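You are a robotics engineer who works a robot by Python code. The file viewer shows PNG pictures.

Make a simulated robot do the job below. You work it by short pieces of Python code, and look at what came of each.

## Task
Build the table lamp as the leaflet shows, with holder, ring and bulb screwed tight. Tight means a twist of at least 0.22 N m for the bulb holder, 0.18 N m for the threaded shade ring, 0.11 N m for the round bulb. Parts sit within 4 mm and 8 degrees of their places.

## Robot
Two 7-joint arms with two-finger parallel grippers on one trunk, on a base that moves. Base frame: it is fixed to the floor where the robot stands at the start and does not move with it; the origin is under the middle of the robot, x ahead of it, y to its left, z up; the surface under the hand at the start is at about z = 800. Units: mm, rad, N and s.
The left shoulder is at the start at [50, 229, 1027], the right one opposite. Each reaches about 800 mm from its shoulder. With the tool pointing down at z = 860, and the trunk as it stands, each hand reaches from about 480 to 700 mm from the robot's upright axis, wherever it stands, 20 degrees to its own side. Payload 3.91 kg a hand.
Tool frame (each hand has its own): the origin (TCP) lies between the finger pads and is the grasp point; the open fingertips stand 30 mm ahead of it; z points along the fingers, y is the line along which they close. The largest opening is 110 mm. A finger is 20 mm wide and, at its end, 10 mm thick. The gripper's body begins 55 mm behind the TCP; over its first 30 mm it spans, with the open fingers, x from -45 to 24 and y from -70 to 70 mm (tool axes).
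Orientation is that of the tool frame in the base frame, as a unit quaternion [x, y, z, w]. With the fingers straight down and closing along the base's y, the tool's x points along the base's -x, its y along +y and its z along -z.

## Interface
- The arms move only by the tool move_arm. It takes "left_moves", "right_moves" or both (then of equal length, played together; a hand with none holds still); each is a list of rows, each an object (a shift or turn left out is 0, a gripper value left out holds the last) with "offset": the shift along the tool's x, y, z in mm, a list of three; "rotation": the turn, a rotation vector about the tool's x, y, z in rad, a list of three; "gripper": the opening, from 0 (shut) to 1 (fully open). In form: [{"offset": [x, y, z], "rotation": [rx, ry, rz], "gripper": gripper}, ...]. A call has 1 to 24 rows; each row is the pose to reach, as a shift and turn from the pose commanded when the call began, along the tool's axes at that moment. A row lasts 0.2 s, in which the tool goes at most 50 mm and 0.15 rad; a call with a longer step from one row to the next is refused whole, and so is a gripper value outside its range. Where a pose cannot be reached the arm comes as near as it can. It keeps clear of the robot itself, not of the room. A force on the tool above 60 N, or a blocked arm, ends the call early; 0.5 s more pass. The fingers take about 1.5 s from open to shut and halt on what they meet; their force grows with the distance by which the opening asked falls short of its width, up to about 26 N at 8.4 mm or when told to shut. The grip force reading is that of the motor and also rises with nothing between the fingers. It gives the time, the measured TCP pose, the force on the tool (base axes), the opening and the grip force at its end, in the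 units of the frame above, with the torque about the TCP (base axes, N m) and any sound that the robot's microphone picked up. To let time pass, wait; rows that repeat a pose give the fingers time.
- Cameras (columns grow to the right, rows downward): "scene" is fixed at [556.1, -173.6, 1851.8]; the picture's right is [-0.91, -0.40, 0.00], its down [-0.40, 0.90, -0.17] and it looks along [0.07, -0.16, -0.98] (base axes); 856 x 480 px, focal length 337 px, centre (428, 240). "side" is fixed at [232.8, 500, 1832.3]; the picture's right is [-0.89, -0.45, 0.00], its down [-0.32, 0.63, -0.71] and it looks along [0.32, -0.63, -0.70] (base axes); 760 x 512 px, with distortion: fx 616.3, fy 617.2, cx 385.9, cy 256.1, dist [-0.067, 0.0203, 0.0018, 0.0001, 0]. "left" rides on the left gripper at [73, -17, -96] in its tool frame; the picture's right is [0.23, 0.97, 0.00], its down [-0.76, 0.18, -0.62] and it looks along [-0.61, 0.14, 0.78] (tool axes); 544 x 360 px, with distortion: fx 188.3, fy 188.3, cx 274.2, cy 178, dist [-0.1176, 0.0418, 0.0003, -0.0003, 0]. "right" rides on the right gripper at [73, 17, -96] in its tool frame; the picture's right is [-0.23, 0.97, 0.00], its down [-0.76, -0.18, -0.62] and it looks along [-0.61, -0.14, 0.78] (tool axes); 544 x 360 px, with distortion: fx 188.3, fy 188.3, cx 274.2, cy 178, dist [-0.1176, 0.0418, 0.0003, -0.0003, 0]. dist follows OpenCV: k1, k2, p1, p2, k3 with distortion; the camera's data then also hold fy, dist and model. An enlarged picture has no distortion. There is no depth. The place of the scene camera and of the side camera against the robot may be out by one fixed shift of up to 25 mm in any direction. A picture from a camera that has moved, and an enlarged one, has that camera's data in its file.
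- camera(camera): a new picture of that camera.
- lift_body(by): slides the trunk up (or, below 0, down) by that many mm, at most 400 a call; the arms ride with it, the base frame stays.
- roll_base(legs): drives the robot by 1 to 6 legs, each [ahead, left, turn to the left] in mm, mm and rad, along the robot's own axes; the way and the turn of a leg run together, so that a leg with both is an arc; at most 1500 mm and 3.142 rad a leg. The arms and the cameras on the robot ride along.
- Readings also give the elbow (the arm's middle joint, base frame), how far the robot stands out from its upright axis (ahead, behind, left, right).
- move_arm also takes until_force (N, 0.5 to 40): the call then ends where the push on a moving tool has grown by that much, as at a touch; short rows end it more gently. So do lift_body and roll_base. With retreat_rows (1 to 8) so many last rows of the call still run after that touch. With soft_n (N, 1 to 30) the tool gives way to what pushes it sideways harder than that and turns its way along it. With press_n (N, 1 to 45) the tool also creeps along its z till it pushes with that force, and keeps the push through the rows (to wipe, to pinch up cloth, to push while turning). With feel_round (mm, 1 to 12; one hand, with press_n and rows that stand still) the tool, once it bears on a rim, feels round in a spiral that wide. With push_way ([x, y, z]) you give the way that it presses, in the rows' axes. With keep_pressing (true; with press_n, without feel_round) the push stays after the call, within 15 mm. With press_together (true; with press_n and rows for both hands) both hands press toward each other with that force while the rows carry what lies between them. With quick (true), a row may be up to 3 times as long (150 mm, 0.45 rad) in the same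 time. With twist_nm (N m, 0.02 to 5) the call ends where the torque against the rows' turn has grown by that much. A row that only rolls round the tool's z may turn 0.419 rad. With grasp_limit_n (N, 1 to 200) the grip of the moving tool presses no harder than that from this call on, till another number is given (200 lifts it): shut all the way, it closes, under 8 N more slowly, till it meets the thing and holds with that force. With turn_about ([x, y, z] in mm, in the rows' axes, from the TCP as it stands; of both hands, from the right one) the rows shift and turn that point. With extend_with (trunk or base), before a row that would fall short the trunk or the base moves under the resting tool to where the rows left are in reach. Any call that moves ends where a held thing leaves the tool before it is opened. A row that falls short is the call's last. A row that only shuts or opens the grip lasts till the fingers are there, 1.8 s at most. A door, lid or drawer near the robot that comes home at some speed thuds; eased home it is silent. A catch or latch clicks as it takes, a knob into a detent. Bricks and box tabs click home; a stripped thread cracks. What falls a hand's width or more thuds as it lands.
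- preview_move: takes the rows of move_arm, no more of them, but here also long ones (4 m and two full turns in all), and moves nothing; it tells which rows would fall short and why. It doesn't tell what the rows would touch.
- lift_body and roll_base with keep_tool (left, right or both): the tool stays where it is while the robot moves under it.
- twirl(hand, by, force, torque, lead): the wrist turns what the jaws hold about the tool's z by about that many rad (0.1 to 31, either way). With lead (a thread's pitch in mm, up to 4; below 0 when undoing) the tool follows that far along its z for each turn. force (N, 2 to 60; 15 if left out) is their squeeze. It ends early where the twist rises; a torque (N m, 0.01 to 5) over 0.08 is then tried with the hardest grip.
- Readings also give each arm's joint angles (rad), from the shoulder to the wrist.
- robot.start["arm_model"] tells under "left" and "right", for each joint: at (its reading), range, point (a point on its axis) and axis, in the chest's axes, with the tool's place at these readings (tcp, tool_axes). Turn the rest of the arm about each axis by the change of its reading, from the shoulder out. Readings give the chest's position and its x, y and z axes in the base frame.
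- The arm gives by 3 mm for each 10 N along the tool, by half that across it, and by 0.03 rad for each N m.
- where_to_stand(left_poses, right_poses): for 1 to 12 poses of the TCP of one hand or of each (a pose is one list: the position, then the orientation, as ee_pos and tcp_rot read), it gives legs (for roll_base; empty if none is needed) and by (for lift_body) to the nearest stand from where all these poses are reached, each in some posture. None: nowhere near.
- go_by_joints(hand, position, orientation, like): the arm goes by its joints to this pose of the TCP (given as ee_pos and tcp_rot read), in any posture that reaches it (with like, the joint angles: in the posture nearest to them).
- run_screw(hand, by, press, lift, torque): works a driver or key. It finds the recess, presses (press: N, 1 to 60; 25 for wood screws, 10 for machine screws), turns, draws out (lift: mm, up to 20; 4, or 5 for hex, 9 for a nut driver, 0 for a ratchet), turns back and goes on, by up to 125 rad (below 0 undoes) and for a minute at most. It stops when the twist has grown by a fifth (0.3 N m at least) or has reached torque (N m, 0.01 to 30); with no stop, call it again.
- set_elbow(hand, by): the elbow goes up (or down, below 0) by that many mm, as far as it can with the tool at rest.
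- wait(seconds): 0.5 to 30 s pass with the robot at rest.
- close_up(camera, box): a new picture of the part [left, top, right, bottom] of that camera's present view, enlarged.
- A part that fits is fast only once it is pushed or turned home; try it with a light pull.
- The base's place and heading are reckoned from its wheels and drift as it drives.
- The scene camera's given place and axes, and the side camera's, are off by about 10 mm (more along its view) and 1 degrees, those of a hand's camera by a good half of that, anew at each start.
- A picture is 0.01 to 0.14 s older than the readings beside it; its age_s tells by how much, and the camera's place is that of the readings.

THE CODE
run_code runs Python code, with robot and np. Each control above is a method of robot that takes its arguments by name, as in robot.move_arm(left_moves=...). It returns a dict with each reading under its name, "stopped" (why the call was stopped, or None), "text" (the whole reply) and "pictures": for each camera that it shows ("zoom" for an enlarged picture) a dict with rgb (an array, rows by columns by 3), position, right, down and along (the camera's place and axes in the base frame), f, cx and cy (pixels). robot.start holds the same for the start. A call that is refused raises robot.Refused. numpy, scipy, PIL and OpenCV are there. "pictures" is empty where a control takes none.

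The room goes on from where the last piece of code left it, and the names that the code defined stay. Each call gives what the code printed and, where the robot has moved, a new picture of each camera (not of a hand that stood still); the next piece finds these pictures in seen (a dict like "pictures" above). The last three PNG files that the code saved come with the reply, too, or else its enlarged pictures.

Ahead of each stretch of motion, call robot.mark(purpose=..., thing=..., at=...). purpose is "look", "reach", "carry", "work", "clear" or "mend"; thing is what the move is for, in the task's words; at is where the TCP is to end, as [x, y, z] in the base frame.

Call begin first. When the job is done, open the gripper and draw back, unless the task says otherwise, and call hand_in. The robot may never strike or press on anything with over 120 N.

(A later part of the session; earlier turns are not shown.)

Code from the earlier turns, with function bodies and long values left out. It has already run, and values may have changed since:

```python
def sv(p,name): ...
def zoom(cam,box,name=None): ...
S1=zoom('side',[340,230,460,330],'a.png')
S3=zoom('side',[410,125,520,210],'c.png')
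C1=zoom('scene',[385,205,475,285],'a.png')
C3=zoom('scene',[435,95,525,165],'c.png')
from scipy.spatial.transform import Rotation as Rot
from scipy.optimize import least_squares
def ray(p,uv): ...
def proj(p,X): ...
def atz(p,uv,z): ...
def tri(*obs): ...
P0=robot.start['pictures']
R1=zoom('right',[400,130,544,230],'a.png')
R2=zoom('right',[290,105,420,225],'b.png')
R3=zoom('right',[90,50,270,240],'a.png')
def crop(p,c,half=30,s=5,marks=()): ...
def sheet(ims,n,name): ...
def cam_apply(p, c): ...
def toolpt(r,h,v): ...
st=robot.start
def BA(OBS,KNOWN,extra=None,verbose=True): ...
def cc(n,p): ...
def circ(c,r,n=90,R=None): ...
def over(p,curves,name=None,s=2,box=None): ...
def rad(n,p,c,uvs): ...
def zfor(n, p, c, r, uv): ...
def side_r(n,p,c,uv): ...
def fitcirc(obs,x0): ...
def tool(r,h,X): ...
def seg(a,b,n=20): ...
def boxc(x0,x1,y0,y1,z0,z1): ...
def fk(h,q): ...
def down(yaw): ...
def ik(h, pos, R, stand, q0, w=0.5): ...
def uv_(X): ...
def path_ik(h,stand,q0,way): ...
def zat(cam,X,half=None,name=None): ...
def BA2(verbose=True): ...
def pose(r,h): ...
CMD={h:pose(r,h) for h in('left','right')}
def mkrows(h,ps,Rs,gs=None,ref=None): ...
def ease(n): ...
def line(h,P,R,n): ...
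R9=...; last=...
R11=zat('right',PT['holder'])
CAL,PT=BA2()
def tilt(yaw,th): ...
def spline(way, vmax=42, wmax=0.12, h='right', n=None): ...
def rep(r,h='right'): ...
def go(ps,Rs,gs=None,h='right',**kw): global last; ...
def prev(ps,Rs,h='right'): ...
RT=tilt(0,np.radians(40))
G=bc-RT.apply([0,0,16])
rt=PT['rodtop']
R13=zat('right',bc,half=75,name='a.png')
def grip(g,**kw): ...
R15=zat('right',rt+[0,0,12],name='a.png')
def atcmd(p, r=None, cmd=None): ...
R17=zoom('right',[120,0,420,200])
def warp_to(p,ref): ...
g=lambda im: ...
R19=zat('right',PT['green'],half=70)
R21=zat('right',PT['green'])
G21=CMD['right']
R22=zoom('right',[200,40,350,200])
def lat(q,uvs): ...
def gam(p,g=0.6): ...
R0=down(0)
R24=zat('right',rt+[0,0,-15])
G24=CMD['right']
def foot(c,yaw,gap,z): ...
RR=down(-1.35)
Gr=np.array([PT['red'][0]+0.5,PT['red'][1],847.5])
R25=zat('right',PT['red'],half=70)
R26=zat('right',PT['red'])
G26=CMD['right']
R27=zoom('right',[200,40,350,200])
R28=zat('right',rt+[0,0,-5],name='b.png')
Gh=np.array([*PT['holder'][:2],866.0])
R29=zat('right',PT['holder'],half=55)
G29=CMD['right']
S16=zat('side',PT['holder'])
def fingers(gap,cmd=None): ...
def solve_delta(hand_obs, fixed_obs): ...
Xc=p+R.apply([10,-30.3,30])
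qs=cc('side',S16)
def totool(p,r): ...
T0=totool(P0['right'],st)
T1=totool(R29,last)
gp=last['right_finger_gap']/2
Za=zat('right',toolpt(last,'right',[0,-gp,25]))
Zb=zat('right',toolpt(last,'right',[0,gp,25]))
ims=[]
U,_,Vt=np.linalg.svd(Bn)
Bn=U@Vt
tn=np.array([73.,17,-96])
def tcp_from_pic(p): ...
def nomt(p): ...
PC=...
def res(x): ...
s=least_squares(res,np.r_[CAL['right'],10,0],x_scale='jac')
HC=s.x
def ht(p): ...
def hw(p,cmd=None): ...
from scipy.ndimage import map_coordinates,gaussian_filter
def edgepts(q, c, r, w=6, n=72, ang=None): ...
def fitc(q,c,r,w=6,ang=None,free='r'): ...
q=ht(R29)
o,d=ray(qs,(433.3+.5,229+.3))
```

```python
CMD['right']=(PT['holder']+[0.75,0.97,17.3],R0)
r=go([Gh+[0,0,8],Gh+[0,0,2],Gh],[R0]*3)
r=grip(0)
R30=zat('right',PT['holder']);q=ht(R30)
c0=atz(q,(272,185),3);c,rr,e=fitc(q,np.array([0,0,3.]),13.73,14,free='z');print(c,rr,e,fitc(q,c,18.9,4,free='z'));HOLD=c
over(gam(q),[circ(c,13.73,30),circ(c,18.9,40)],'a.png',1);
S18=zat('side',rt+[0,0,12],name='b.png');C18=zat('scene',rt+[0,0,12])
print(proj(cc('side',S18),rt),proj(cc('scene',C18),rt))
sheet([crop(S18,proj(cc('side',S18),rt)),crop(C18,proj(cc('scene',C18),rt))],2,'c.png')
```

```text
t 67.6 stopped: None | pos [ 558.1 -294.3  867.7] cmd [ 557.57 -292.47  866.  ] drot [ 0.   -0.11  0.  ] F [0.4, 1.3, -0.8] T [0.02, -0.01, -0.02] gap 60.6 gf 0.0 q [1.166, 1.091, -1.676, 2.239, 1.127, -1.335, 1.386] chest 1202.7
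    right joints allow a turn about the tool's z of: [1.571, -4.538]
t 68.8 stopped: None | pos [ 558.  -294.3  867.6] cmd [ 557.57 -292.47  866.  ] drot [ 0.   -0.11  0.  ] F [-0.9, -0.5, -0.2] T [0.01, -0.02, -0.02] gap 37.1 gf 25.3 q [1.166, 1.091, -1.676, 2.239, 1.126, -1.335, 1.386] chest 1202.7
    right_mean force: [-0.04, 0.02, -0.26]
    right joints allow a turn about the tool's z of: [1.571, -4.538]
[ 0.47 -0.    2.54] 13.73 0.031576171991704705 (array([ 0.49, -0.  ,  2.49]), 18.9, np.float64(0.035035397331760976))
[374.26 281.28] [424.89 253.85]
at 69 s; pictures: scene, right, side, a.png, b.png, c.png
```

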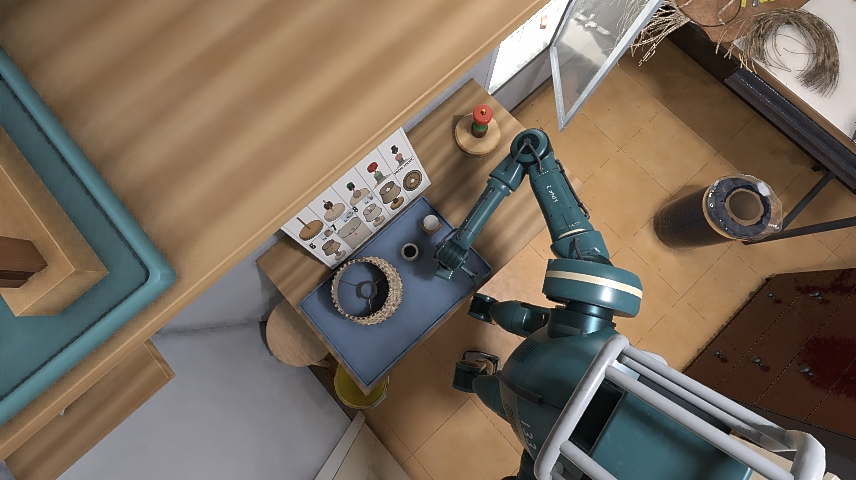

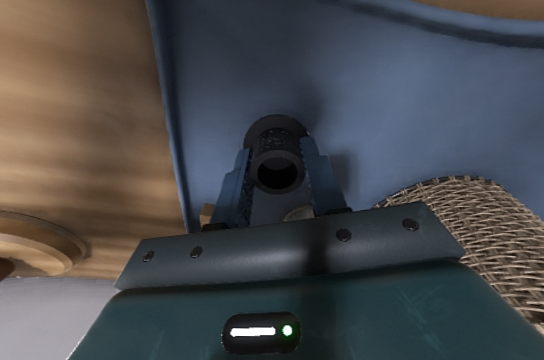

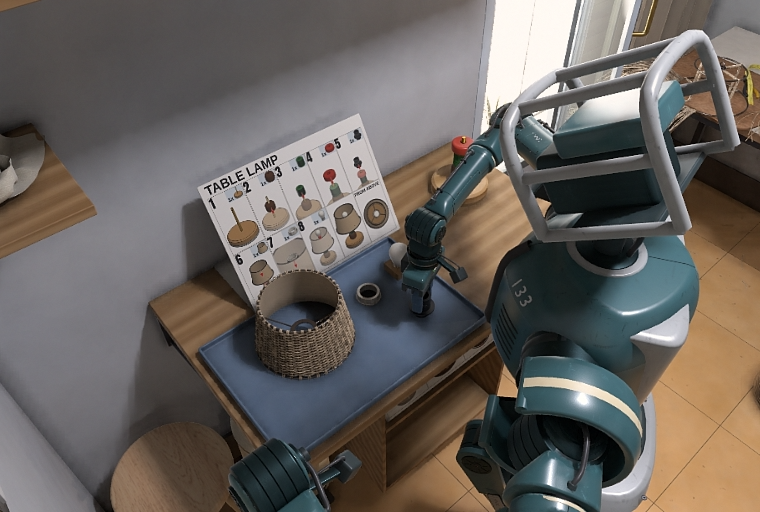

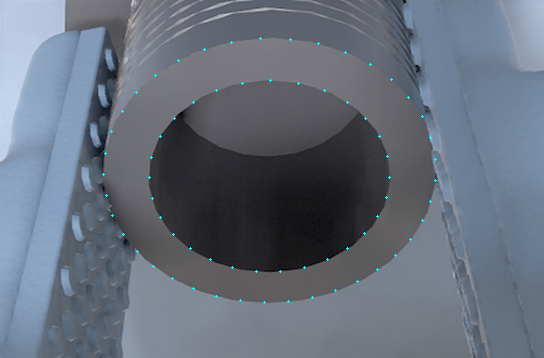

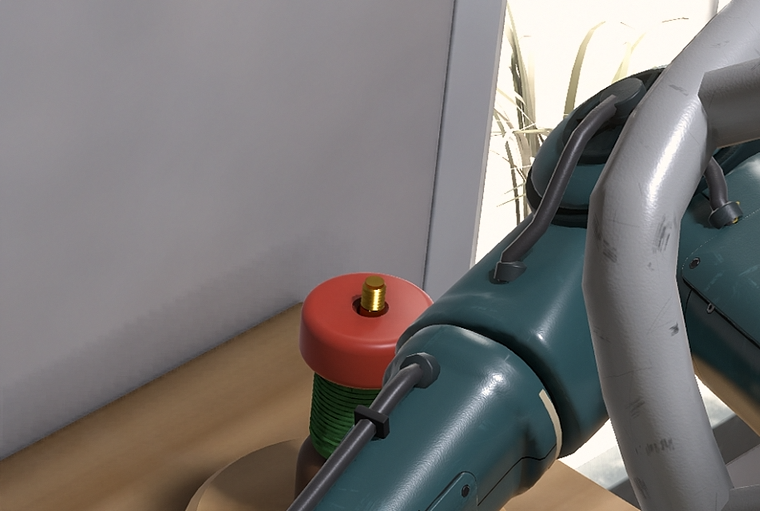

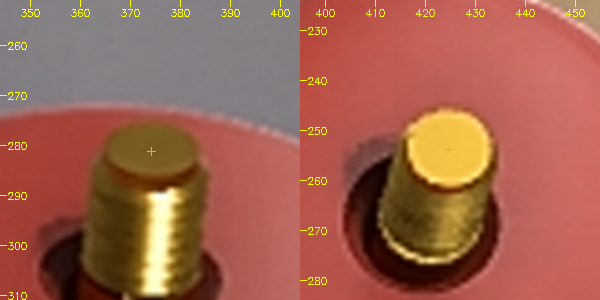

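```python
CB=zat('scene',PT['rodfoot'])
print('base scene',fitc(cc('scene',CB),PT['rodfoot'],68,4),fitc(cc('scene',C3),PT['rodfoot'],68,4),fitc(cc('side',S3),PT['rodfoot'],68,4))
H=np.array([rt[0]+0.3,rt[1]+0.5,1027.5])
ps,Rs=spline([(Gh+[0,0,35],R0),([565,-370,975],R0),([600,-560,1035],R0),(H+[-5,40,14],R0),(H,R0)],vmax=44);prev(ps,Rs)
robot.mark(purpose='carry',thing='bulb holder',at=[645.4,-732,1015])
r=go(ps,Rs)
S19=zat('side',rt+[0,0,12]);C19=zat('scene',rt+[0,0,12]);R31=zoom('right',[205,30,345,150])
sheet([crop(gam(S19),(380,240),100,3),crop(gam(C19),(428,240),100,3)],2,'a.png')
q=hw(R31);c,rr,e=fitc(q,PT['rodfoot'],68,6,ang=np.arange(60,300,4));print('base in hand cam',c,rr,e,fitc(q,PT['rodfoot']-[0,0,6],74,6,ang=np.arange(60,300,4)))
over(gam(q),[circ(c,rr,60)],'b.png',2);
```

```text
base scene (array([ 645.84, -732.08,  833.3 ]), np.float64(68.99672467121833), np.float64(0.13879443430084848)) (array([ 645.86, -732.16,  833.3 ]), np.float64(69.02358957063312), np.float64(0.10219242087759994)) (array([ 646.14, -732.39,  833.3 ]), np.float64(69.08883881642306), np.float64(0.1398995087394752))
15 every row is in reach
t 72.2 stopped: None | pos [ 645.3 -731.9 1025.7] cmd [ 645.69 -731.53 1027.5 ] drot [ 0.   -0.11  0.  ] F [0.7, 0.6, -0.3] T [0.01, 0.01, 0.01] gap 37.1 gf 25.8 q [1.433, 1.602, -1.388, 1.189, 1.557, -1.614, -0.239] chest 1202.0
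    right joints allow a turn about the tool's z of: [3.142, -2.618]
base in hand cam [ 645.39 -730.55  833.3 ] 69.3503040362763 0.08506160923545991 (array([ 645.42, -730.52,  827.3 ]), np.float64(75.38933378320034), np.float64(0.07367936938136666))
at 72 s; pictures: scene, right, side, a.png, b.png
```

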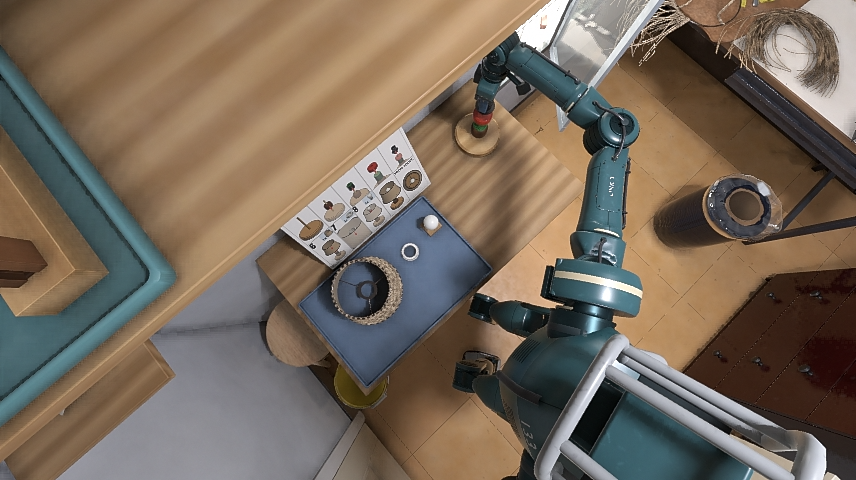

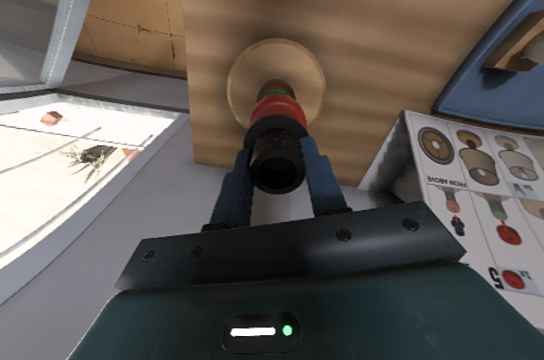

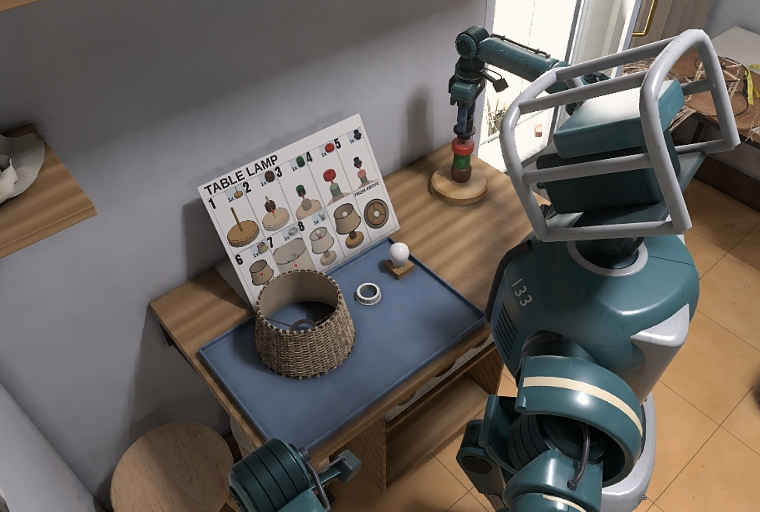

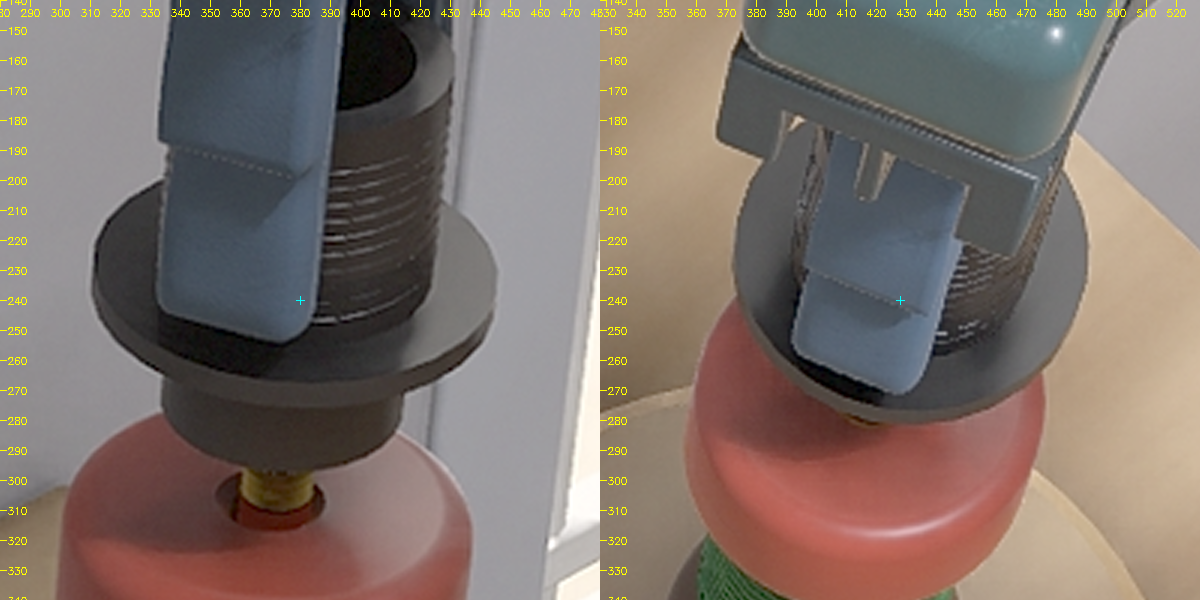

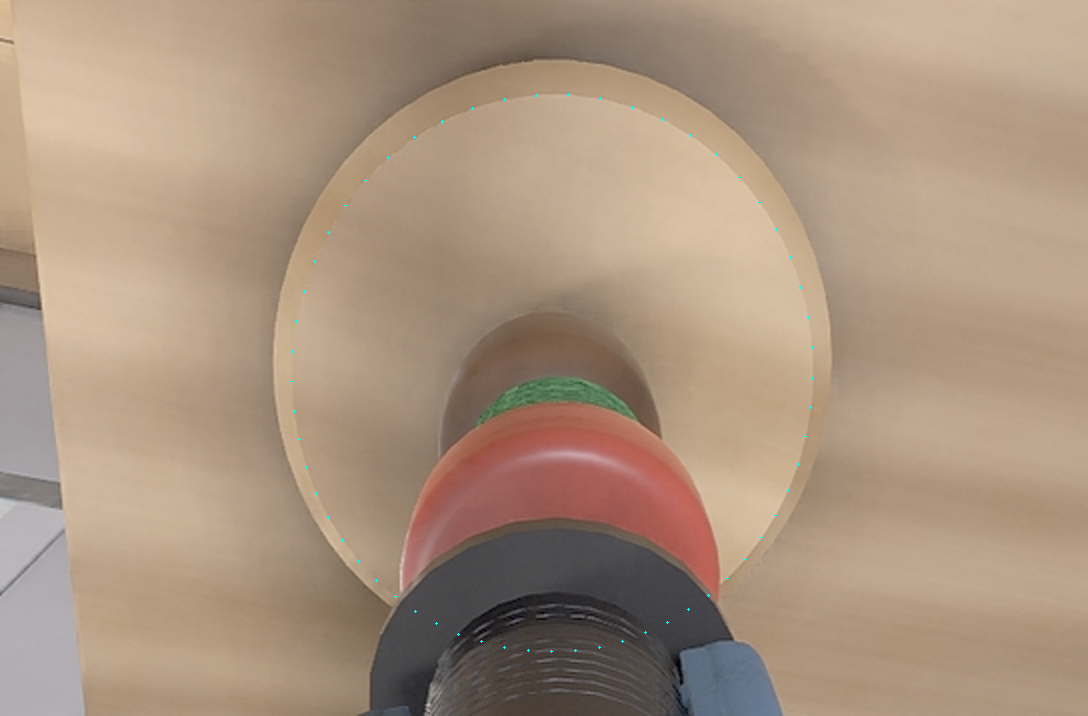

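```python
print('side',lat(cc('side',S19),[(310.7,231),(445.5,238)]),lat(cc('side',S19),[(333.7,270),(414.3,275)]))
print('scene',lat(cc('scene',C19),[(373,214),(489.5,236)]))
print('red hand',lat(q,[(399/2,585/2),(719.5/2,580/2)]))
print('red fixed',fitc(cc('scene',C18),np.array([646.3,-732,950.]),7.6,3,ang=np.r_[np.arange(-60,230,8)]),lat(cc('side',S19),[(299,325),(437.5,330)]))
for z in(990,991,992,993):
    print(fitc(cc('side',S19),np.array([*rt[:2],z]),28,3,ang=np.r_[np.arange(-60,-20,4),np.arange(30,140,4),np.arange(165,200,4)]),fitc(cc('scene',C19),np.array([*rt[:2],z]),28,2.5,ang=np.r_[np.arange(-40,-10,4),np.arange(30,140,4),np.arange(175,210,4)]))
print('rod tip tri',tri((cc('side',S18),(374.5,280.7)),(cc('scene',C18),(424.8,253.4))))
print('red hole',tri((cc('side',S19),(370,307.3)),(cc('scene',C18),(419.2,265.7))))
```

```text
side (array([0.95, 0.32]), np.float64(0.31035553538212923), np.float64(55.823306451259896)) (array([0.95, 0.32]), np.float64(0.475239693645392), np.float64(33.707879675548476))
scene (array([0.99, 0.16]), np.float64(0.7773597541710568), np.float64(55.94562886570435))
red hand (array([0.16, 0.92]), np.float64(1.4854709307325642), np.float64(55.72227327540434))
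red fixed (array([ 646.32, -732.92,  950.  ]), np.float64(7.622705171997175), np.float64(0.15738940545189273)) (array([0.95, 0.32]), np.float64(0.758719455724707), np.float64(58.51429686975814))
(array([ 645.83, -732.06,  990.  ]), np.float64(28.216090163835503), np.float64(0.18570430164377072)) (array([ 646.03, -732.21,  990.  ]), np.float64(27.83600615778299), np.float64(0.09706431030410201))
(array([ 645.35, -730.63,  991.  ]), np.float64(28.20522651952568), np.float64(0.17626818446123593)) (array([ 645.93, -731.57,  991.  ]), np.float64(27.792957787845996), np.float64(0.04535902293969585))
(array([ 644.84, -729.18,  992.  ]), np.float64(28.165791118521042), np.float64(0.16486994371204133)) (array([ 645.83, -730.93,  992.  ]), np.float64(27.773039315179247), np.float64(0.08954824059199495))
(array([ 644.63, -730.93,  993.  ]), np.float64(27.715996532672882), np.float64(0.6793379701170785)) (array([ 645.71, -730.27,  993.  ]), np.float64(27.714145606209804), np.float64(0.09790258902650706))
rod tip tri (array([ 645.44, -732.16,  964.44]), array([0.08, 0.08]))
red hole (array([ 646.94, -734.24,  949.34]), array([0.01, 0.01]))
at 72 s; pictures: none, as the robot has not moved
```

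```python
CMD['right']=(np.array([rt[0]+0.47+0.8,rt[1]-1.2,1025.8]),R0)
H2=np.array([rt[0]+0.4,rt[1],1025.8])
zs=list(-np.arange(1,22,1.25))
r=go([H2+[0,0,z] for z in zs],[R0]*len(zs),until_force=4)
S20=zat('side',rt+[0,0,12]);C20=zat('scene',rt+[0,0,12])
sheet([crop(gam(S20),(380,240),100,3),crop(gam(C20),(428,240),100,3)],2,'a.png')
```

```text
t 75.0 stopped: stopped in row 11 (right hand): the force on the tool changed by as much as was asked; the commanded pose now lies on the row's line, as far along as the tool got | pos [ 645.1 -731.2 1016.4] cmd [ 645.79 -732.03 1004.8 ] drot [ 0.   -0.11 -0.11] F [0.0, -0.2, 0.3] T [0.0, 0.03, 0.02] gap 37.1 gf 26.1 q [1.412, 1.606, -1.403, 1.197, 1.571, -1.581, -0.236] chest 1202.0
    right joints allow a turn about the tool's z of: [3.142, -2.618]
    stopped in row 11 (right hand): the force on the tool changed by as much as was asked; the commanded pose now lies on the row's line, as far along as the tool got
at 75 s; pictures: scene, right, side, a.png
```

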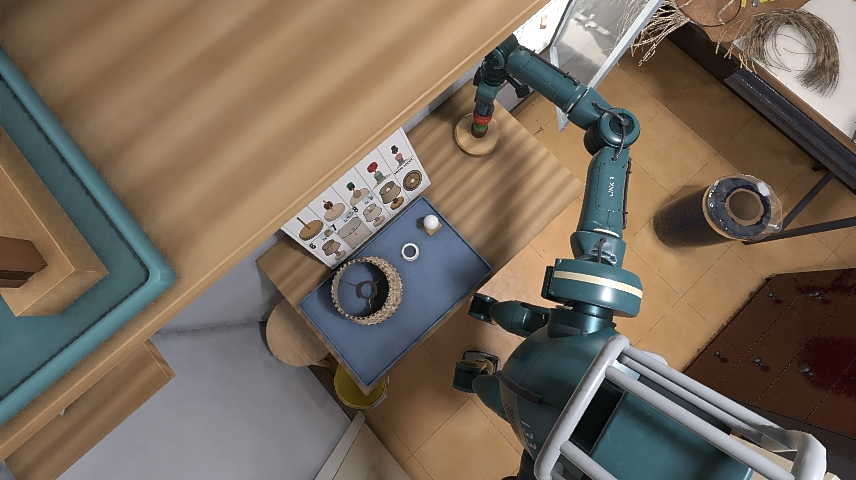

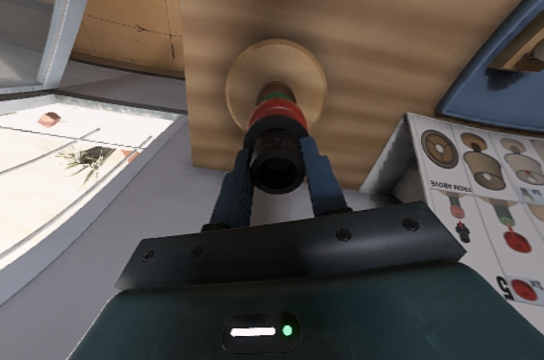

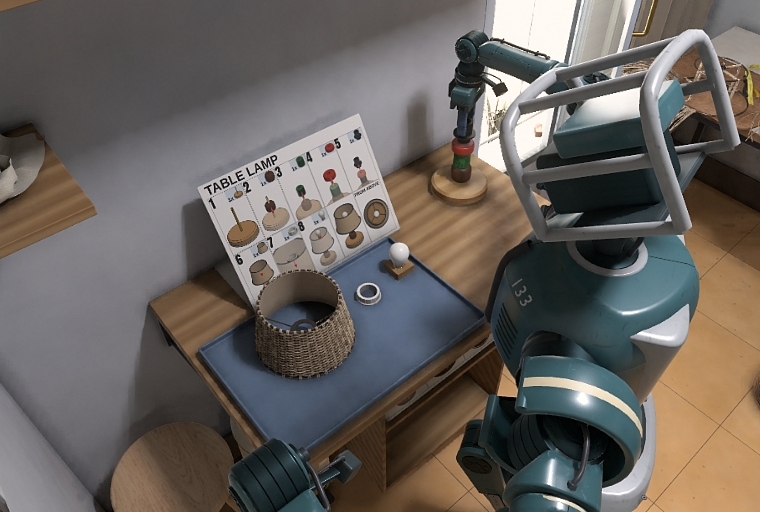

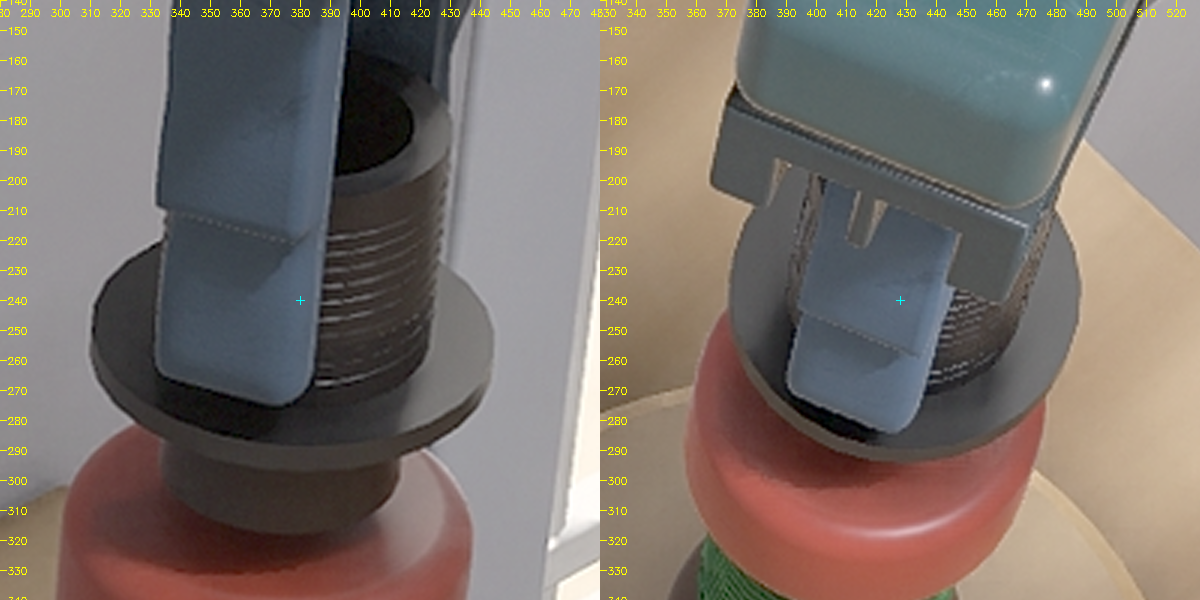

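```python
def flange(S,C,z0):
    z=z0
    for it in range(3):
        a=fitc(cc('side',S),np.array([*rt[:2],z]),28.1,3,ang=np.r_[np.arange(-60,-20,4),np.arange(30,140,4),np.arange(165,200,4)],free=None)[0]
        b=fitc(cc('scene',C),np.array([*rt[:2],z]),27.85,2.5,ang=np.r_[np.arange(-40,-10,4),np.arange(30,140,4),np.arange(175,210,4)],free=None)[0]
        X,e=tri((cc('side',S),proj(cc('side',S),a)),(cc('scene',C),proj(cc('scene',C),b)));z=X[2]
    return X,e
print(flange(S19,C19,990),flange(S20,C20,980))
print('neck bottom',zfor('side',S20,rt,17,(372,318.2)),zfor('side',S19,rt+[.8,-1.2,0],17,(373,297)))
print('red top',atz(cc('side',S19),(370,307.3),950),atz(cc('side',S19),(370,307.3),951))
print(lat(cc('side',S20),[(310,252),(444.5,259)]))
```

```text
(array([ 646.04, -732.49,  989.6 ]), array([0.07, 0.07])) (array([ 645.3 , -731.88,  979.9 ]), array([0.06, 0.06]))
neck bottom [934.03 957.37] [943.9  966.97]
red top [ 646.62 -733.34  950.  ] [ 646.15 -731.95  951.  ]
(array([0.95, 0.32]), np.float64(-0.16156648110340655), np.float64(55.96249459671442))
at 75 s; pictures: none, as the robot has not moved
```

```python
CMD['right']=(np.array([rt[0]+0.4,rt[1],1016.0]),R0)
def yawof(r):
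    x=Rot.from_quat(r['right_tcp_rot']).apply([1,0,0]);return np.arctan2(-x[1],-x[0])
def roll(total,step=0.38,lead=0,g=None,**kw):
    global last
    n=int(np.ceil(abs(total)/step));a=np.linspace(0,total,n+1)[1:]
    rows=[{'offset':[0,0,float(lead*x/2/np.pi)],'rotation':[0,0,float(x)]} for x in a]
    if g is not None:
        for w in rows:w['gripper']=g
    r=robot.move_arm(right_moves=rows,**kw);last=r
    CMD['right']=(np.array([*CMD['right'][0][:2],r['right_ee_pos'][2]]),down(yawof(r)));rep(r);return r
robot.mark(purpose='work',thing='bulb holder',at=[645.4,-732,1009])
r=roll(2.9,press_n=5,twist_nm=0.15)
S21=zat('side',rt+[0,0,12]);C21=zat('scene',rt+[0,0,12]);print(flange(S21,C21,979))
sheet([crop(gam(S21),(380,240),100,3),crop(gam(C21),(428,240),100,3)],2,'a.png')
```

```text
t 77.2 stopped: None | pos [ 643.3 -731.  1016.3] cmd [ 645.79 -732.03 1016.3 ] drot [ 0.13 -0.1   0.  ] F [-0.1, -3.7, 4.4] T [0.03, 0.09, 0.05] gap 37.1 gf 26.1 q [1.279, 1.606, -1.279, 1.196, 1.581, -1.574, 2.662] chest 1202.0
    right joints allow a turn about the tool's z of: [0.349, -5.585]
(array([ 645.27, -731.85,  979.12]), array([0.1, 0.1]))
at 77 s; pictures: scene, right, side, a.png
```

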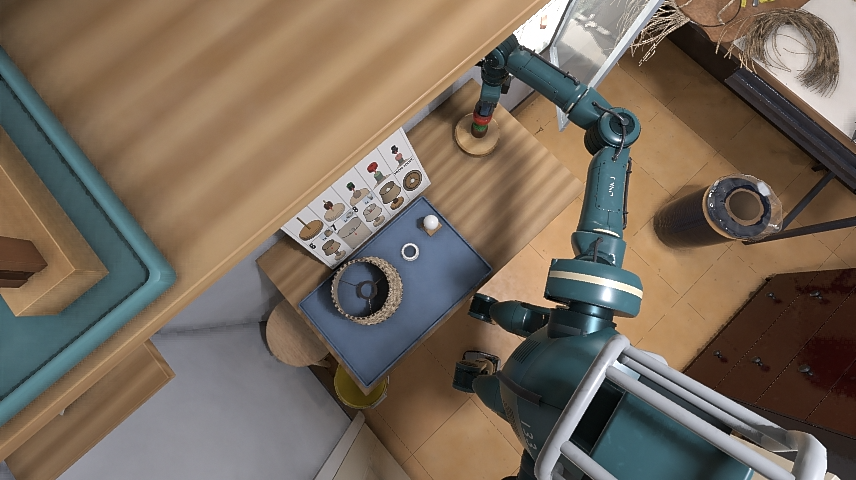

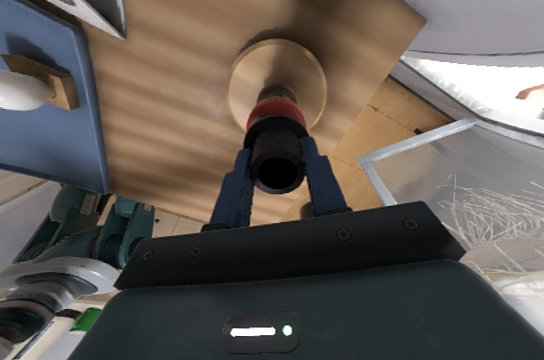

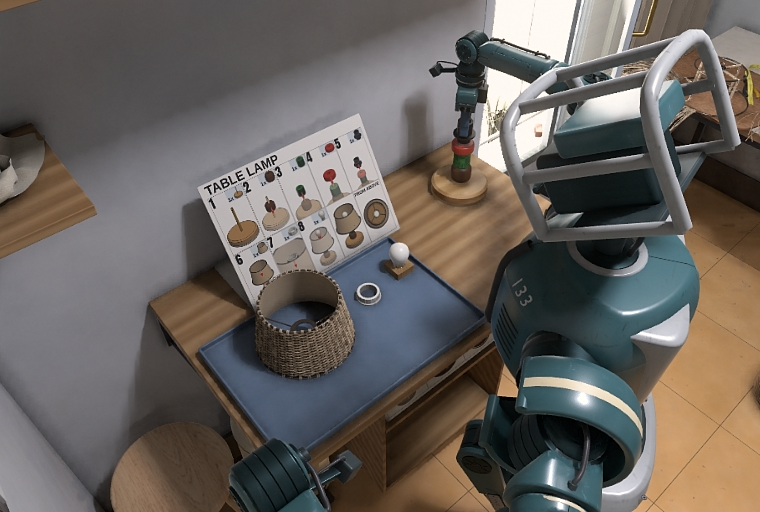

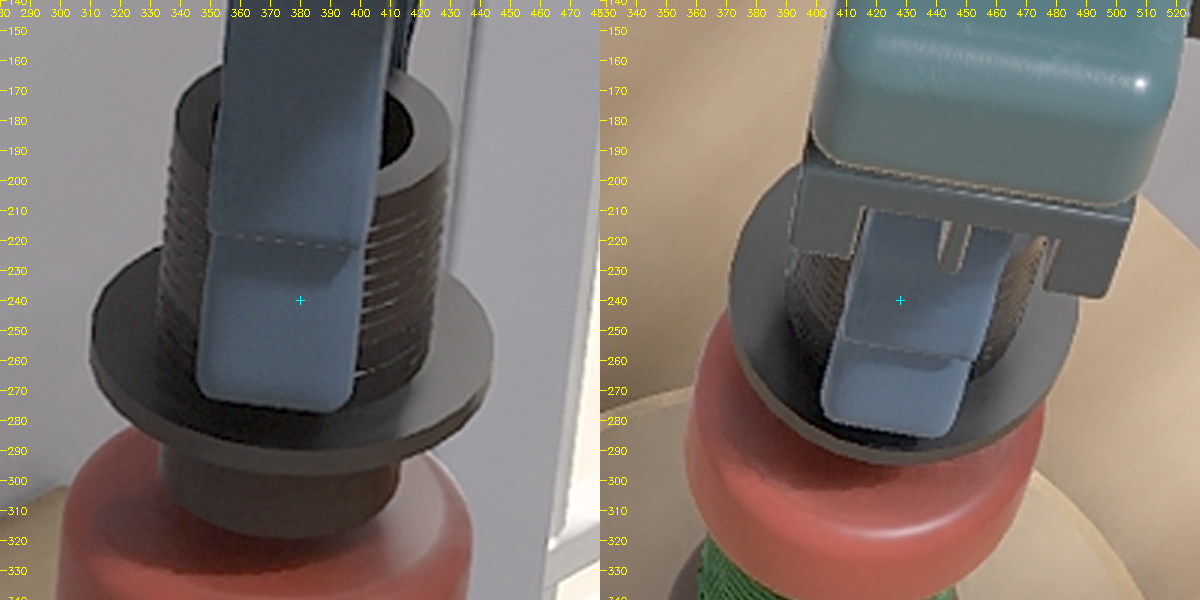

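```python
def rewind(total,gopen,shift=(0,0,0),gshut=0,**kw):
    global last
    p,R=CMD['right'];o=R.inv().apply(shift).tolist()
    n=int(np.ceil(total/0.41));a=-np.linspace(0,total,n+1)[1:]
    rows=[{'gripper':gopen}]+[{'offset':o,'rotation':[0,0,float(x)]} for x in a]
    if gshut is not None: rows.append({'offset':o,'rotation':[0,0,float(a[-1])],'gripper':gshut})
    r=robot.move_arm(right_moves=rows,**kw);last=r
    CMD['right']=(p+shift,R*Rot.from_rotvec([0,0,-total]));rep(r);return r
def look_flange(z):
    global Sx,Cx
    Sx=zat('side',rt+[0,0,12]);Cx=zat('scene',rt+[0,0,12]);print('flange',flange(Sx,Cx,z),'neck',zfor('side',Sx,rt,17,(372,320)))
    sheet([crop(gam(Sx),(380,280),150,2),crop(gam(Cx),(410,330),150,2)],2,'a.png')
r=rewind(5.6,0.43,(0,-0.4,1.3))
if not r['stopped']: r=roll(5.6,press_n=5,twist_nm=0.15)
look_flange(978)
```

```text
t 81.8 stopped: None | pos [ 643.8 -731.2 1015.8] cmd [ 645.79 -732.43 1017.6 ] drot [-0.2   0.16  0.29] F [-0.2, 0.4, -0.5] T [0.07, -0.03, -0.03] gap 36.5 gf 26.5 q [1.072, 1.606, -1.084, 1.192, 1.588, -1.571, -2.941] chest 1202.0
    right joints allow a turn about the tool's z of: [5.934, 0.0]
t 85.3 stopped: None | pos [ 644.8 -733.  1014.1] cmd [ 645.79 -732.43 1014.1 ] drot [-0.24  0.09  0.  ] F [0.3, -0.9, 3.7] T [0.04, 0.07, 0.02] gap 36.5 gf 26.1 q [0.904, 1.611, -0.934, 1.196, 1.602, -1.553, 2.658] chest 1202.0
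    right joints allow a turn about the tool's z of: [0.349, -5.585]
flange (array([ 645.23, -731.85,  977.89]), array([0.1, 0.1])) neck [933.11 956.47]
at 85 s; pictures: scene, side, a.png
```

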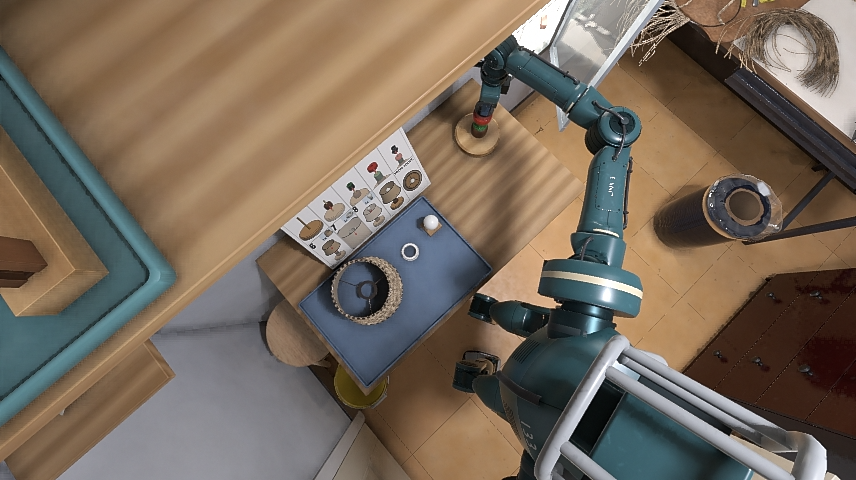

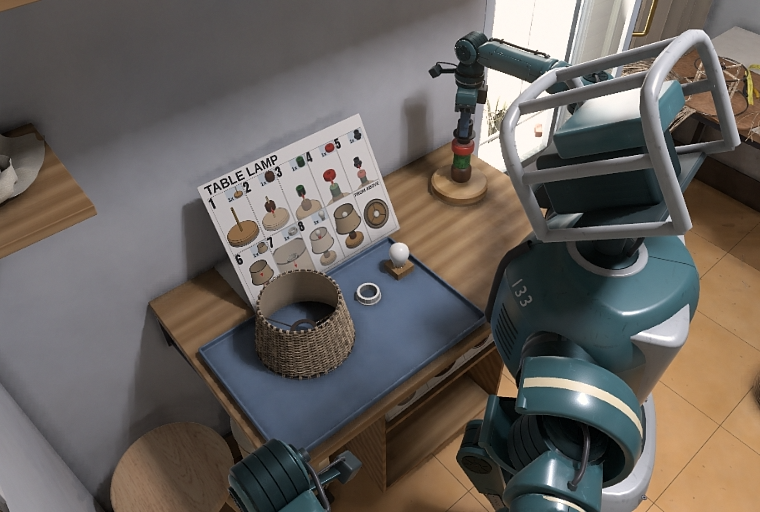

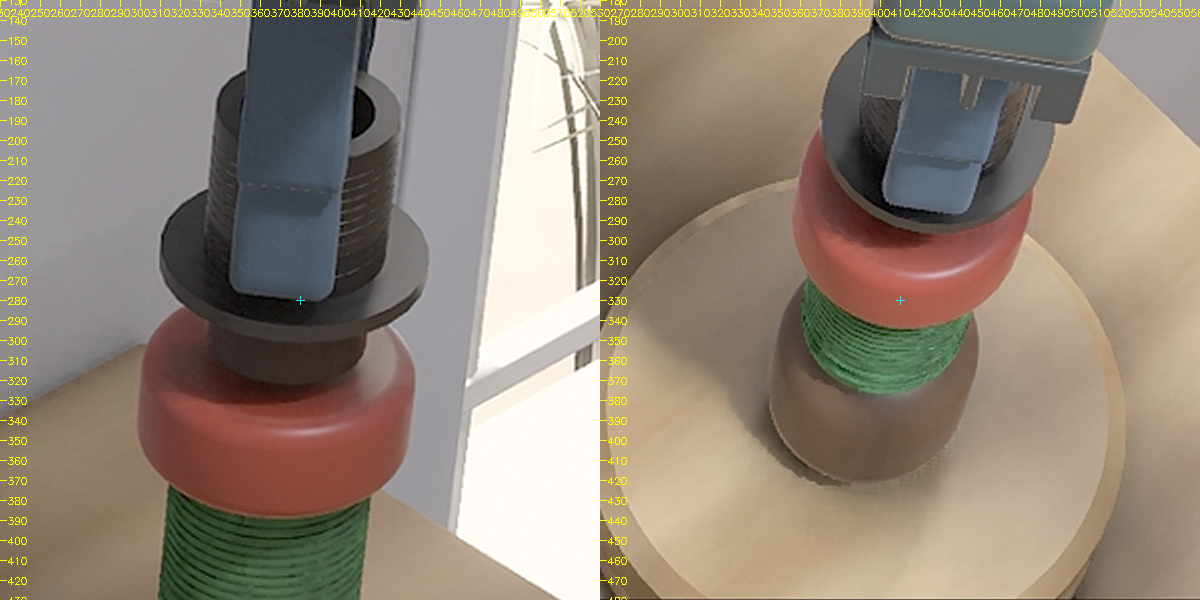

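```python
for i in range(2):
    r=rewind(5.5,0.43,(0,0,1.3))
    if r['stopped']: break
    r=roll(5.5,step=0.41,lead=1.4,press_n=5,twist_nm=0.12)
    look_flange(976.6-1.3*i)
    if r['stopped']: break
# rod tip over red bead's top, from the hand picture taken at the red bead
q=ht(R28);print(fitc(q,atz(q,(273,143),16),7.6,5,ang=np.arange(-120,120,6),free='z'),fitc(ht(R26),atz(ht(R26),(304,173),16),7.6,5,free='z'))
print(fitc(cc('side',S19),np.array([646.3,-732.9,950.3]),7.6,2.5,ang=np.r_[np.arange(-30,190,8)]))
```

```text
t 90.3 stopped: None | pos [ 644.7 -732.  1012.6] cmd [ 645.79 -732.43 1015.4 ] drot [-0.   -0.   -0.23] F [-0.1, -1.0, -0.6] T [0.02, -0.01, 0.0] gap 37.2 gf 25.6 q [0.791, 1.616, -0.834, 1.192, 1.616, -1.541, -2.84] chest 1202.0
    right joints allow a turn about the tool's z of: [5.76, -0.175]
t 93.8 stopped: None | pos [ 644.2 -732.  1011. ] cmd [ 645.79 -732.43 1011.  ] drot [ 0.  0. -0.] F [0.1, -1.4, 4.2] T [0.12, 0.17, 0.04] gap 37.2 gf 25.7 q [0.684, 1.62, -0.745, 1.194, 1.628, -1.529, 2.665] chest 1202.0
    right joints allow a turn about the tool's z of: [0.349, -5.585]
flange (array([ 645.24, -731.89,  976.49]), array([0.08, 0.08])) neck [933.11 956.47]
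t 98.2 stopped: None | pos [ 644.9 -731.7 1011.2] cmd [ 645.79 -732.43 1012.3 ] drot [0.17 0.19 0.36] F [-3.7, -0.9, 0.8] T [-0.03, -0.06, 0.0] gap 36.5 gf 26.1 q [0.634, 1.616, -0.696, 1.187, 1.628, -1.532, -2.841] chest 1202.0
    right joints allow a turn about the tool's z of: [5.76, -0.175]
t 101.8 stopped: None | pos [ 644.2 -732.2 1009.2] cmd [ 645.79 -732.43 1009.2 ] drot [-0.13  0.1   0.  ] F [-1.5, -0.2, 5.0] T [0.06, 0.05, 0.05] gap 36.5 gf 26.0 q [0.56, 1.621, -0.637, 1.19, 1.637, -1.52, 2.655] chest 1202.0
    right joints allow a turn about the tool's z of: [0.349, -5.585]
flange (array([ 645.34, -731.92,  975.22]), array([0.08, 0.08])) neck [933.11 956.47]
(array([ 4.02,  0.25, 13.7 ]), 7.6, np.float64(0.02631203321521669)) (array([ 4.18,  0.29, 13.5 ]), 7.6, np.float64(0.034580612066298144))
(array([ 646.75, -733.63,  950.3 ]), np.float64(7.694298431064317), np.float64(0.09984874495043705))
at 102 s; pictures: scene, right, side, a.png
```

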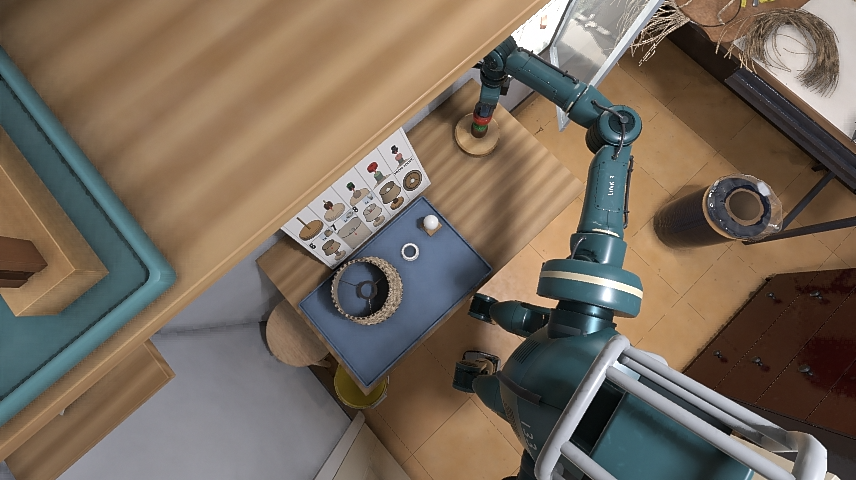

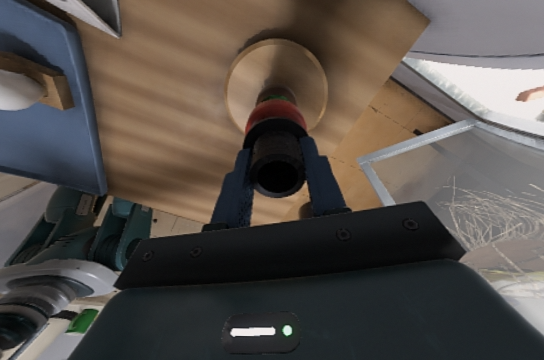

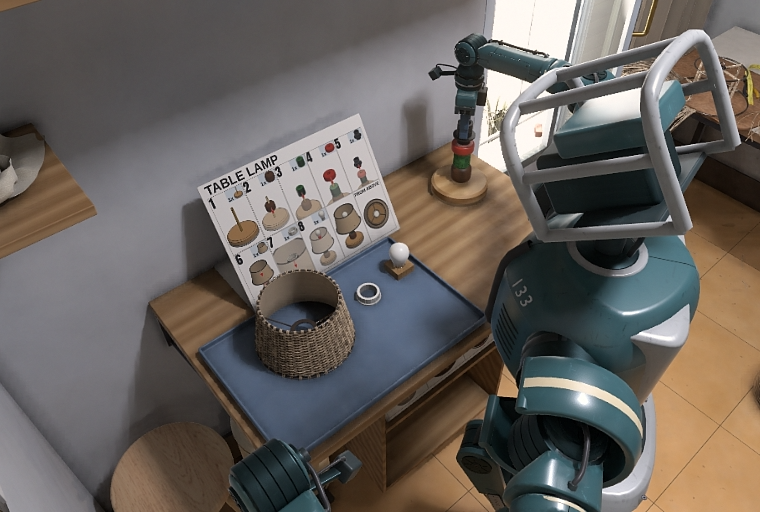

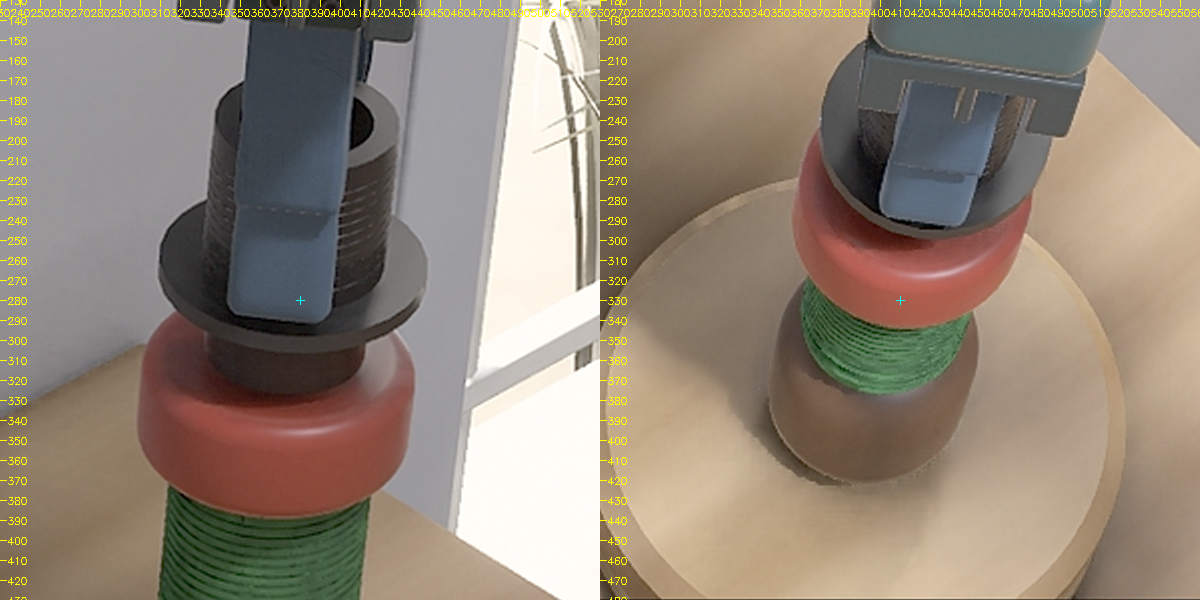

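```python
for i in range(2):
    r=rewind(5.5 if i==0 else 4.6,0.43,(-0.2,0,3.0 if i==0 else 2.0))
    if r['stopped']: break
    r=roll(5.5 if i==0 else 4.6,step=0.28 if i==0 else 0.2,lead=1.5,press_n=6,twist_nm=0.1)
    look_flange(973.9-1.0*i)
    if r['stopped']: break
```

```text
Traceback (most recent call last):
  File "code58", line 2, in <module>
    r=rewind(5.5 if i==0 else 4.6,0.43,(-0.2,0,3.0 if i==0 else 2.0))
  File "code56", line 7, in rewind
    r=robot.move_arm(right_moves=rows,**kw);last=r
Refused: row 2 steps farther than a row can; nothing moved
at 102 s; pictures: scene, side
```

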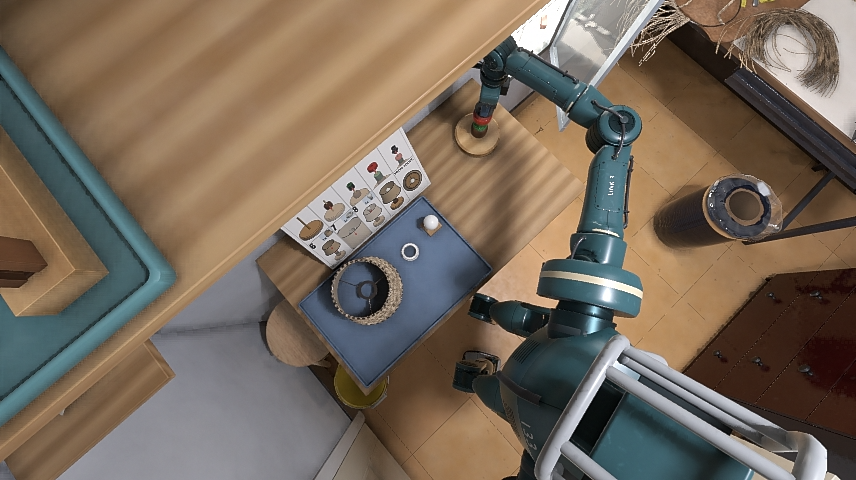

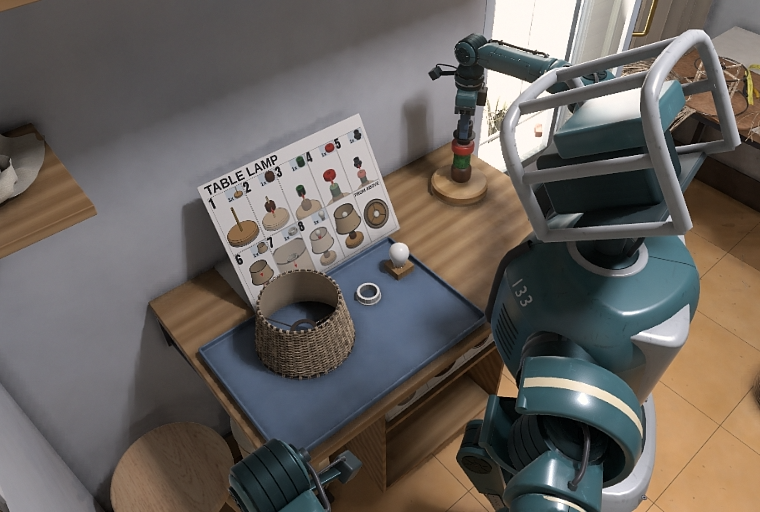

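```python
def rewind(total,gopen,shift=(0,0,0),gshut=0,**kw):
    global last
    p,R=CMD['right'];o=R.inv().apply(shift)
    n=int(np.ceil(total/0.41));a=-np.linspace(0,total,n+1)[1:]
    rows=[{'gripper':gopen}]+[{'offset':(o*min(1,(i+1)/min(n,4))).tolist(),'rotation':[0,0,float(x)]} for i,x in enumerate(a)]
    if gshut is not None: rows.append({'offset':o.tolist(),'rotation':[0,0,float(a[-1])],'gripper':gshut})
    r=robot.move_arm(right_moves=rows,**kw);last=r
    CMD['right']=(p+shift,R*Rot.from_rotvec([0,0,-total]));rep(r);return r
for i in range(2):
    r=rewind(5.5 if i==0 else 4.6,0.43,(-0.2,0,3.0 if i==0 else 2.0))
    if r['stopped']: break
    r=roll(5.5 if i==0 else 4.6,step=0.28 if i==0 else 0.2,lead=1.5,press_n=6,twist_nm=0.1)
    look_flange(973.9-1.0*i)
    if r['stopped']: break
```

```text
t 106.3 stopped: None | pos [ 643.9 -732.4 1008.7] cmd [ 645.59 -732.43 1012.2 ] drot [ 0.14  0.08 -0.12] F [-1.4, -0.8, -0.7] T [0.02, 0.06, -0.06] gap 37.2 gf 26.3 q [0.539, 1.628, -0.627, 1.192, 1.651, -1.51, -2.845] chest 1202.0
    right joints allow a turn about the tool's z of: [5.76, -0.175]
t 110.8 stopped: None | pos [ 644.6 -732.3 1007.6] cmd [ 645.59 -732.43 1007.6 ] drot [ 0.09  0.24 -0.  ] F [-2.8, -1.2, 5.4] T [0.03, 0.09, 0.02] gap 37.0 gf 25.7 q [0.483, 1.628, -0.579, 1.189, 1.655, -1.504, 2.656] chest 1200.9
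    right joints allow a turn about the tool's z of: [0.349, -5.585]
flange (array([ 645.44, -731.98,  973.86]), array([0.05, 0.05])) neck [933.11 956.47]
t 115.2 stopped: None | pos [ 645.1 -731.6 1006.7] cmd [ 645.39 -732.43 1009.6 ] drot [-0.08 -0.09  0.04] F [0.3, 0.7, -0.1] T [0.0, 0.01, -0.04] gap 37.0 gf 26.2 q [0.492, 1.637, -0.602, 1.197, 1.667, -1.491, -1.941] chest 1200.9
    right joints allow a turn about the tool's z of: [4.887, -1.047]
t 116.2 stopped: stopped in row 3 (right hand): the torque grew by the amount asked; the commanded pose is now the measured one | pos [ 645.1 -731.6 1006.6] cmd [ 645.39 -732.43 1006.6 ] drot [-0.17 -0.16  0.  ] F [0.4, 0.0, 1.5] T [-0.01, 0.08, -0.12] gap 37.0 gf 26.2 q [0.489, 1.639, -0.599, 1.197, 1.667, -1.491, -1.754] chest 1201.2
    right joints allow a turn about the tool's z of: [4.712, -1.222]
    stopped in row 3 (right hand): the torque grew by the amount asked; the commanded pose is now the measured one
flange (array([ 645.23, -731.57,  974.14]), array([0.1, 0.1])) neck [933.11 956.47]
at 116 s; pictures: scene, right, side, a.png
```

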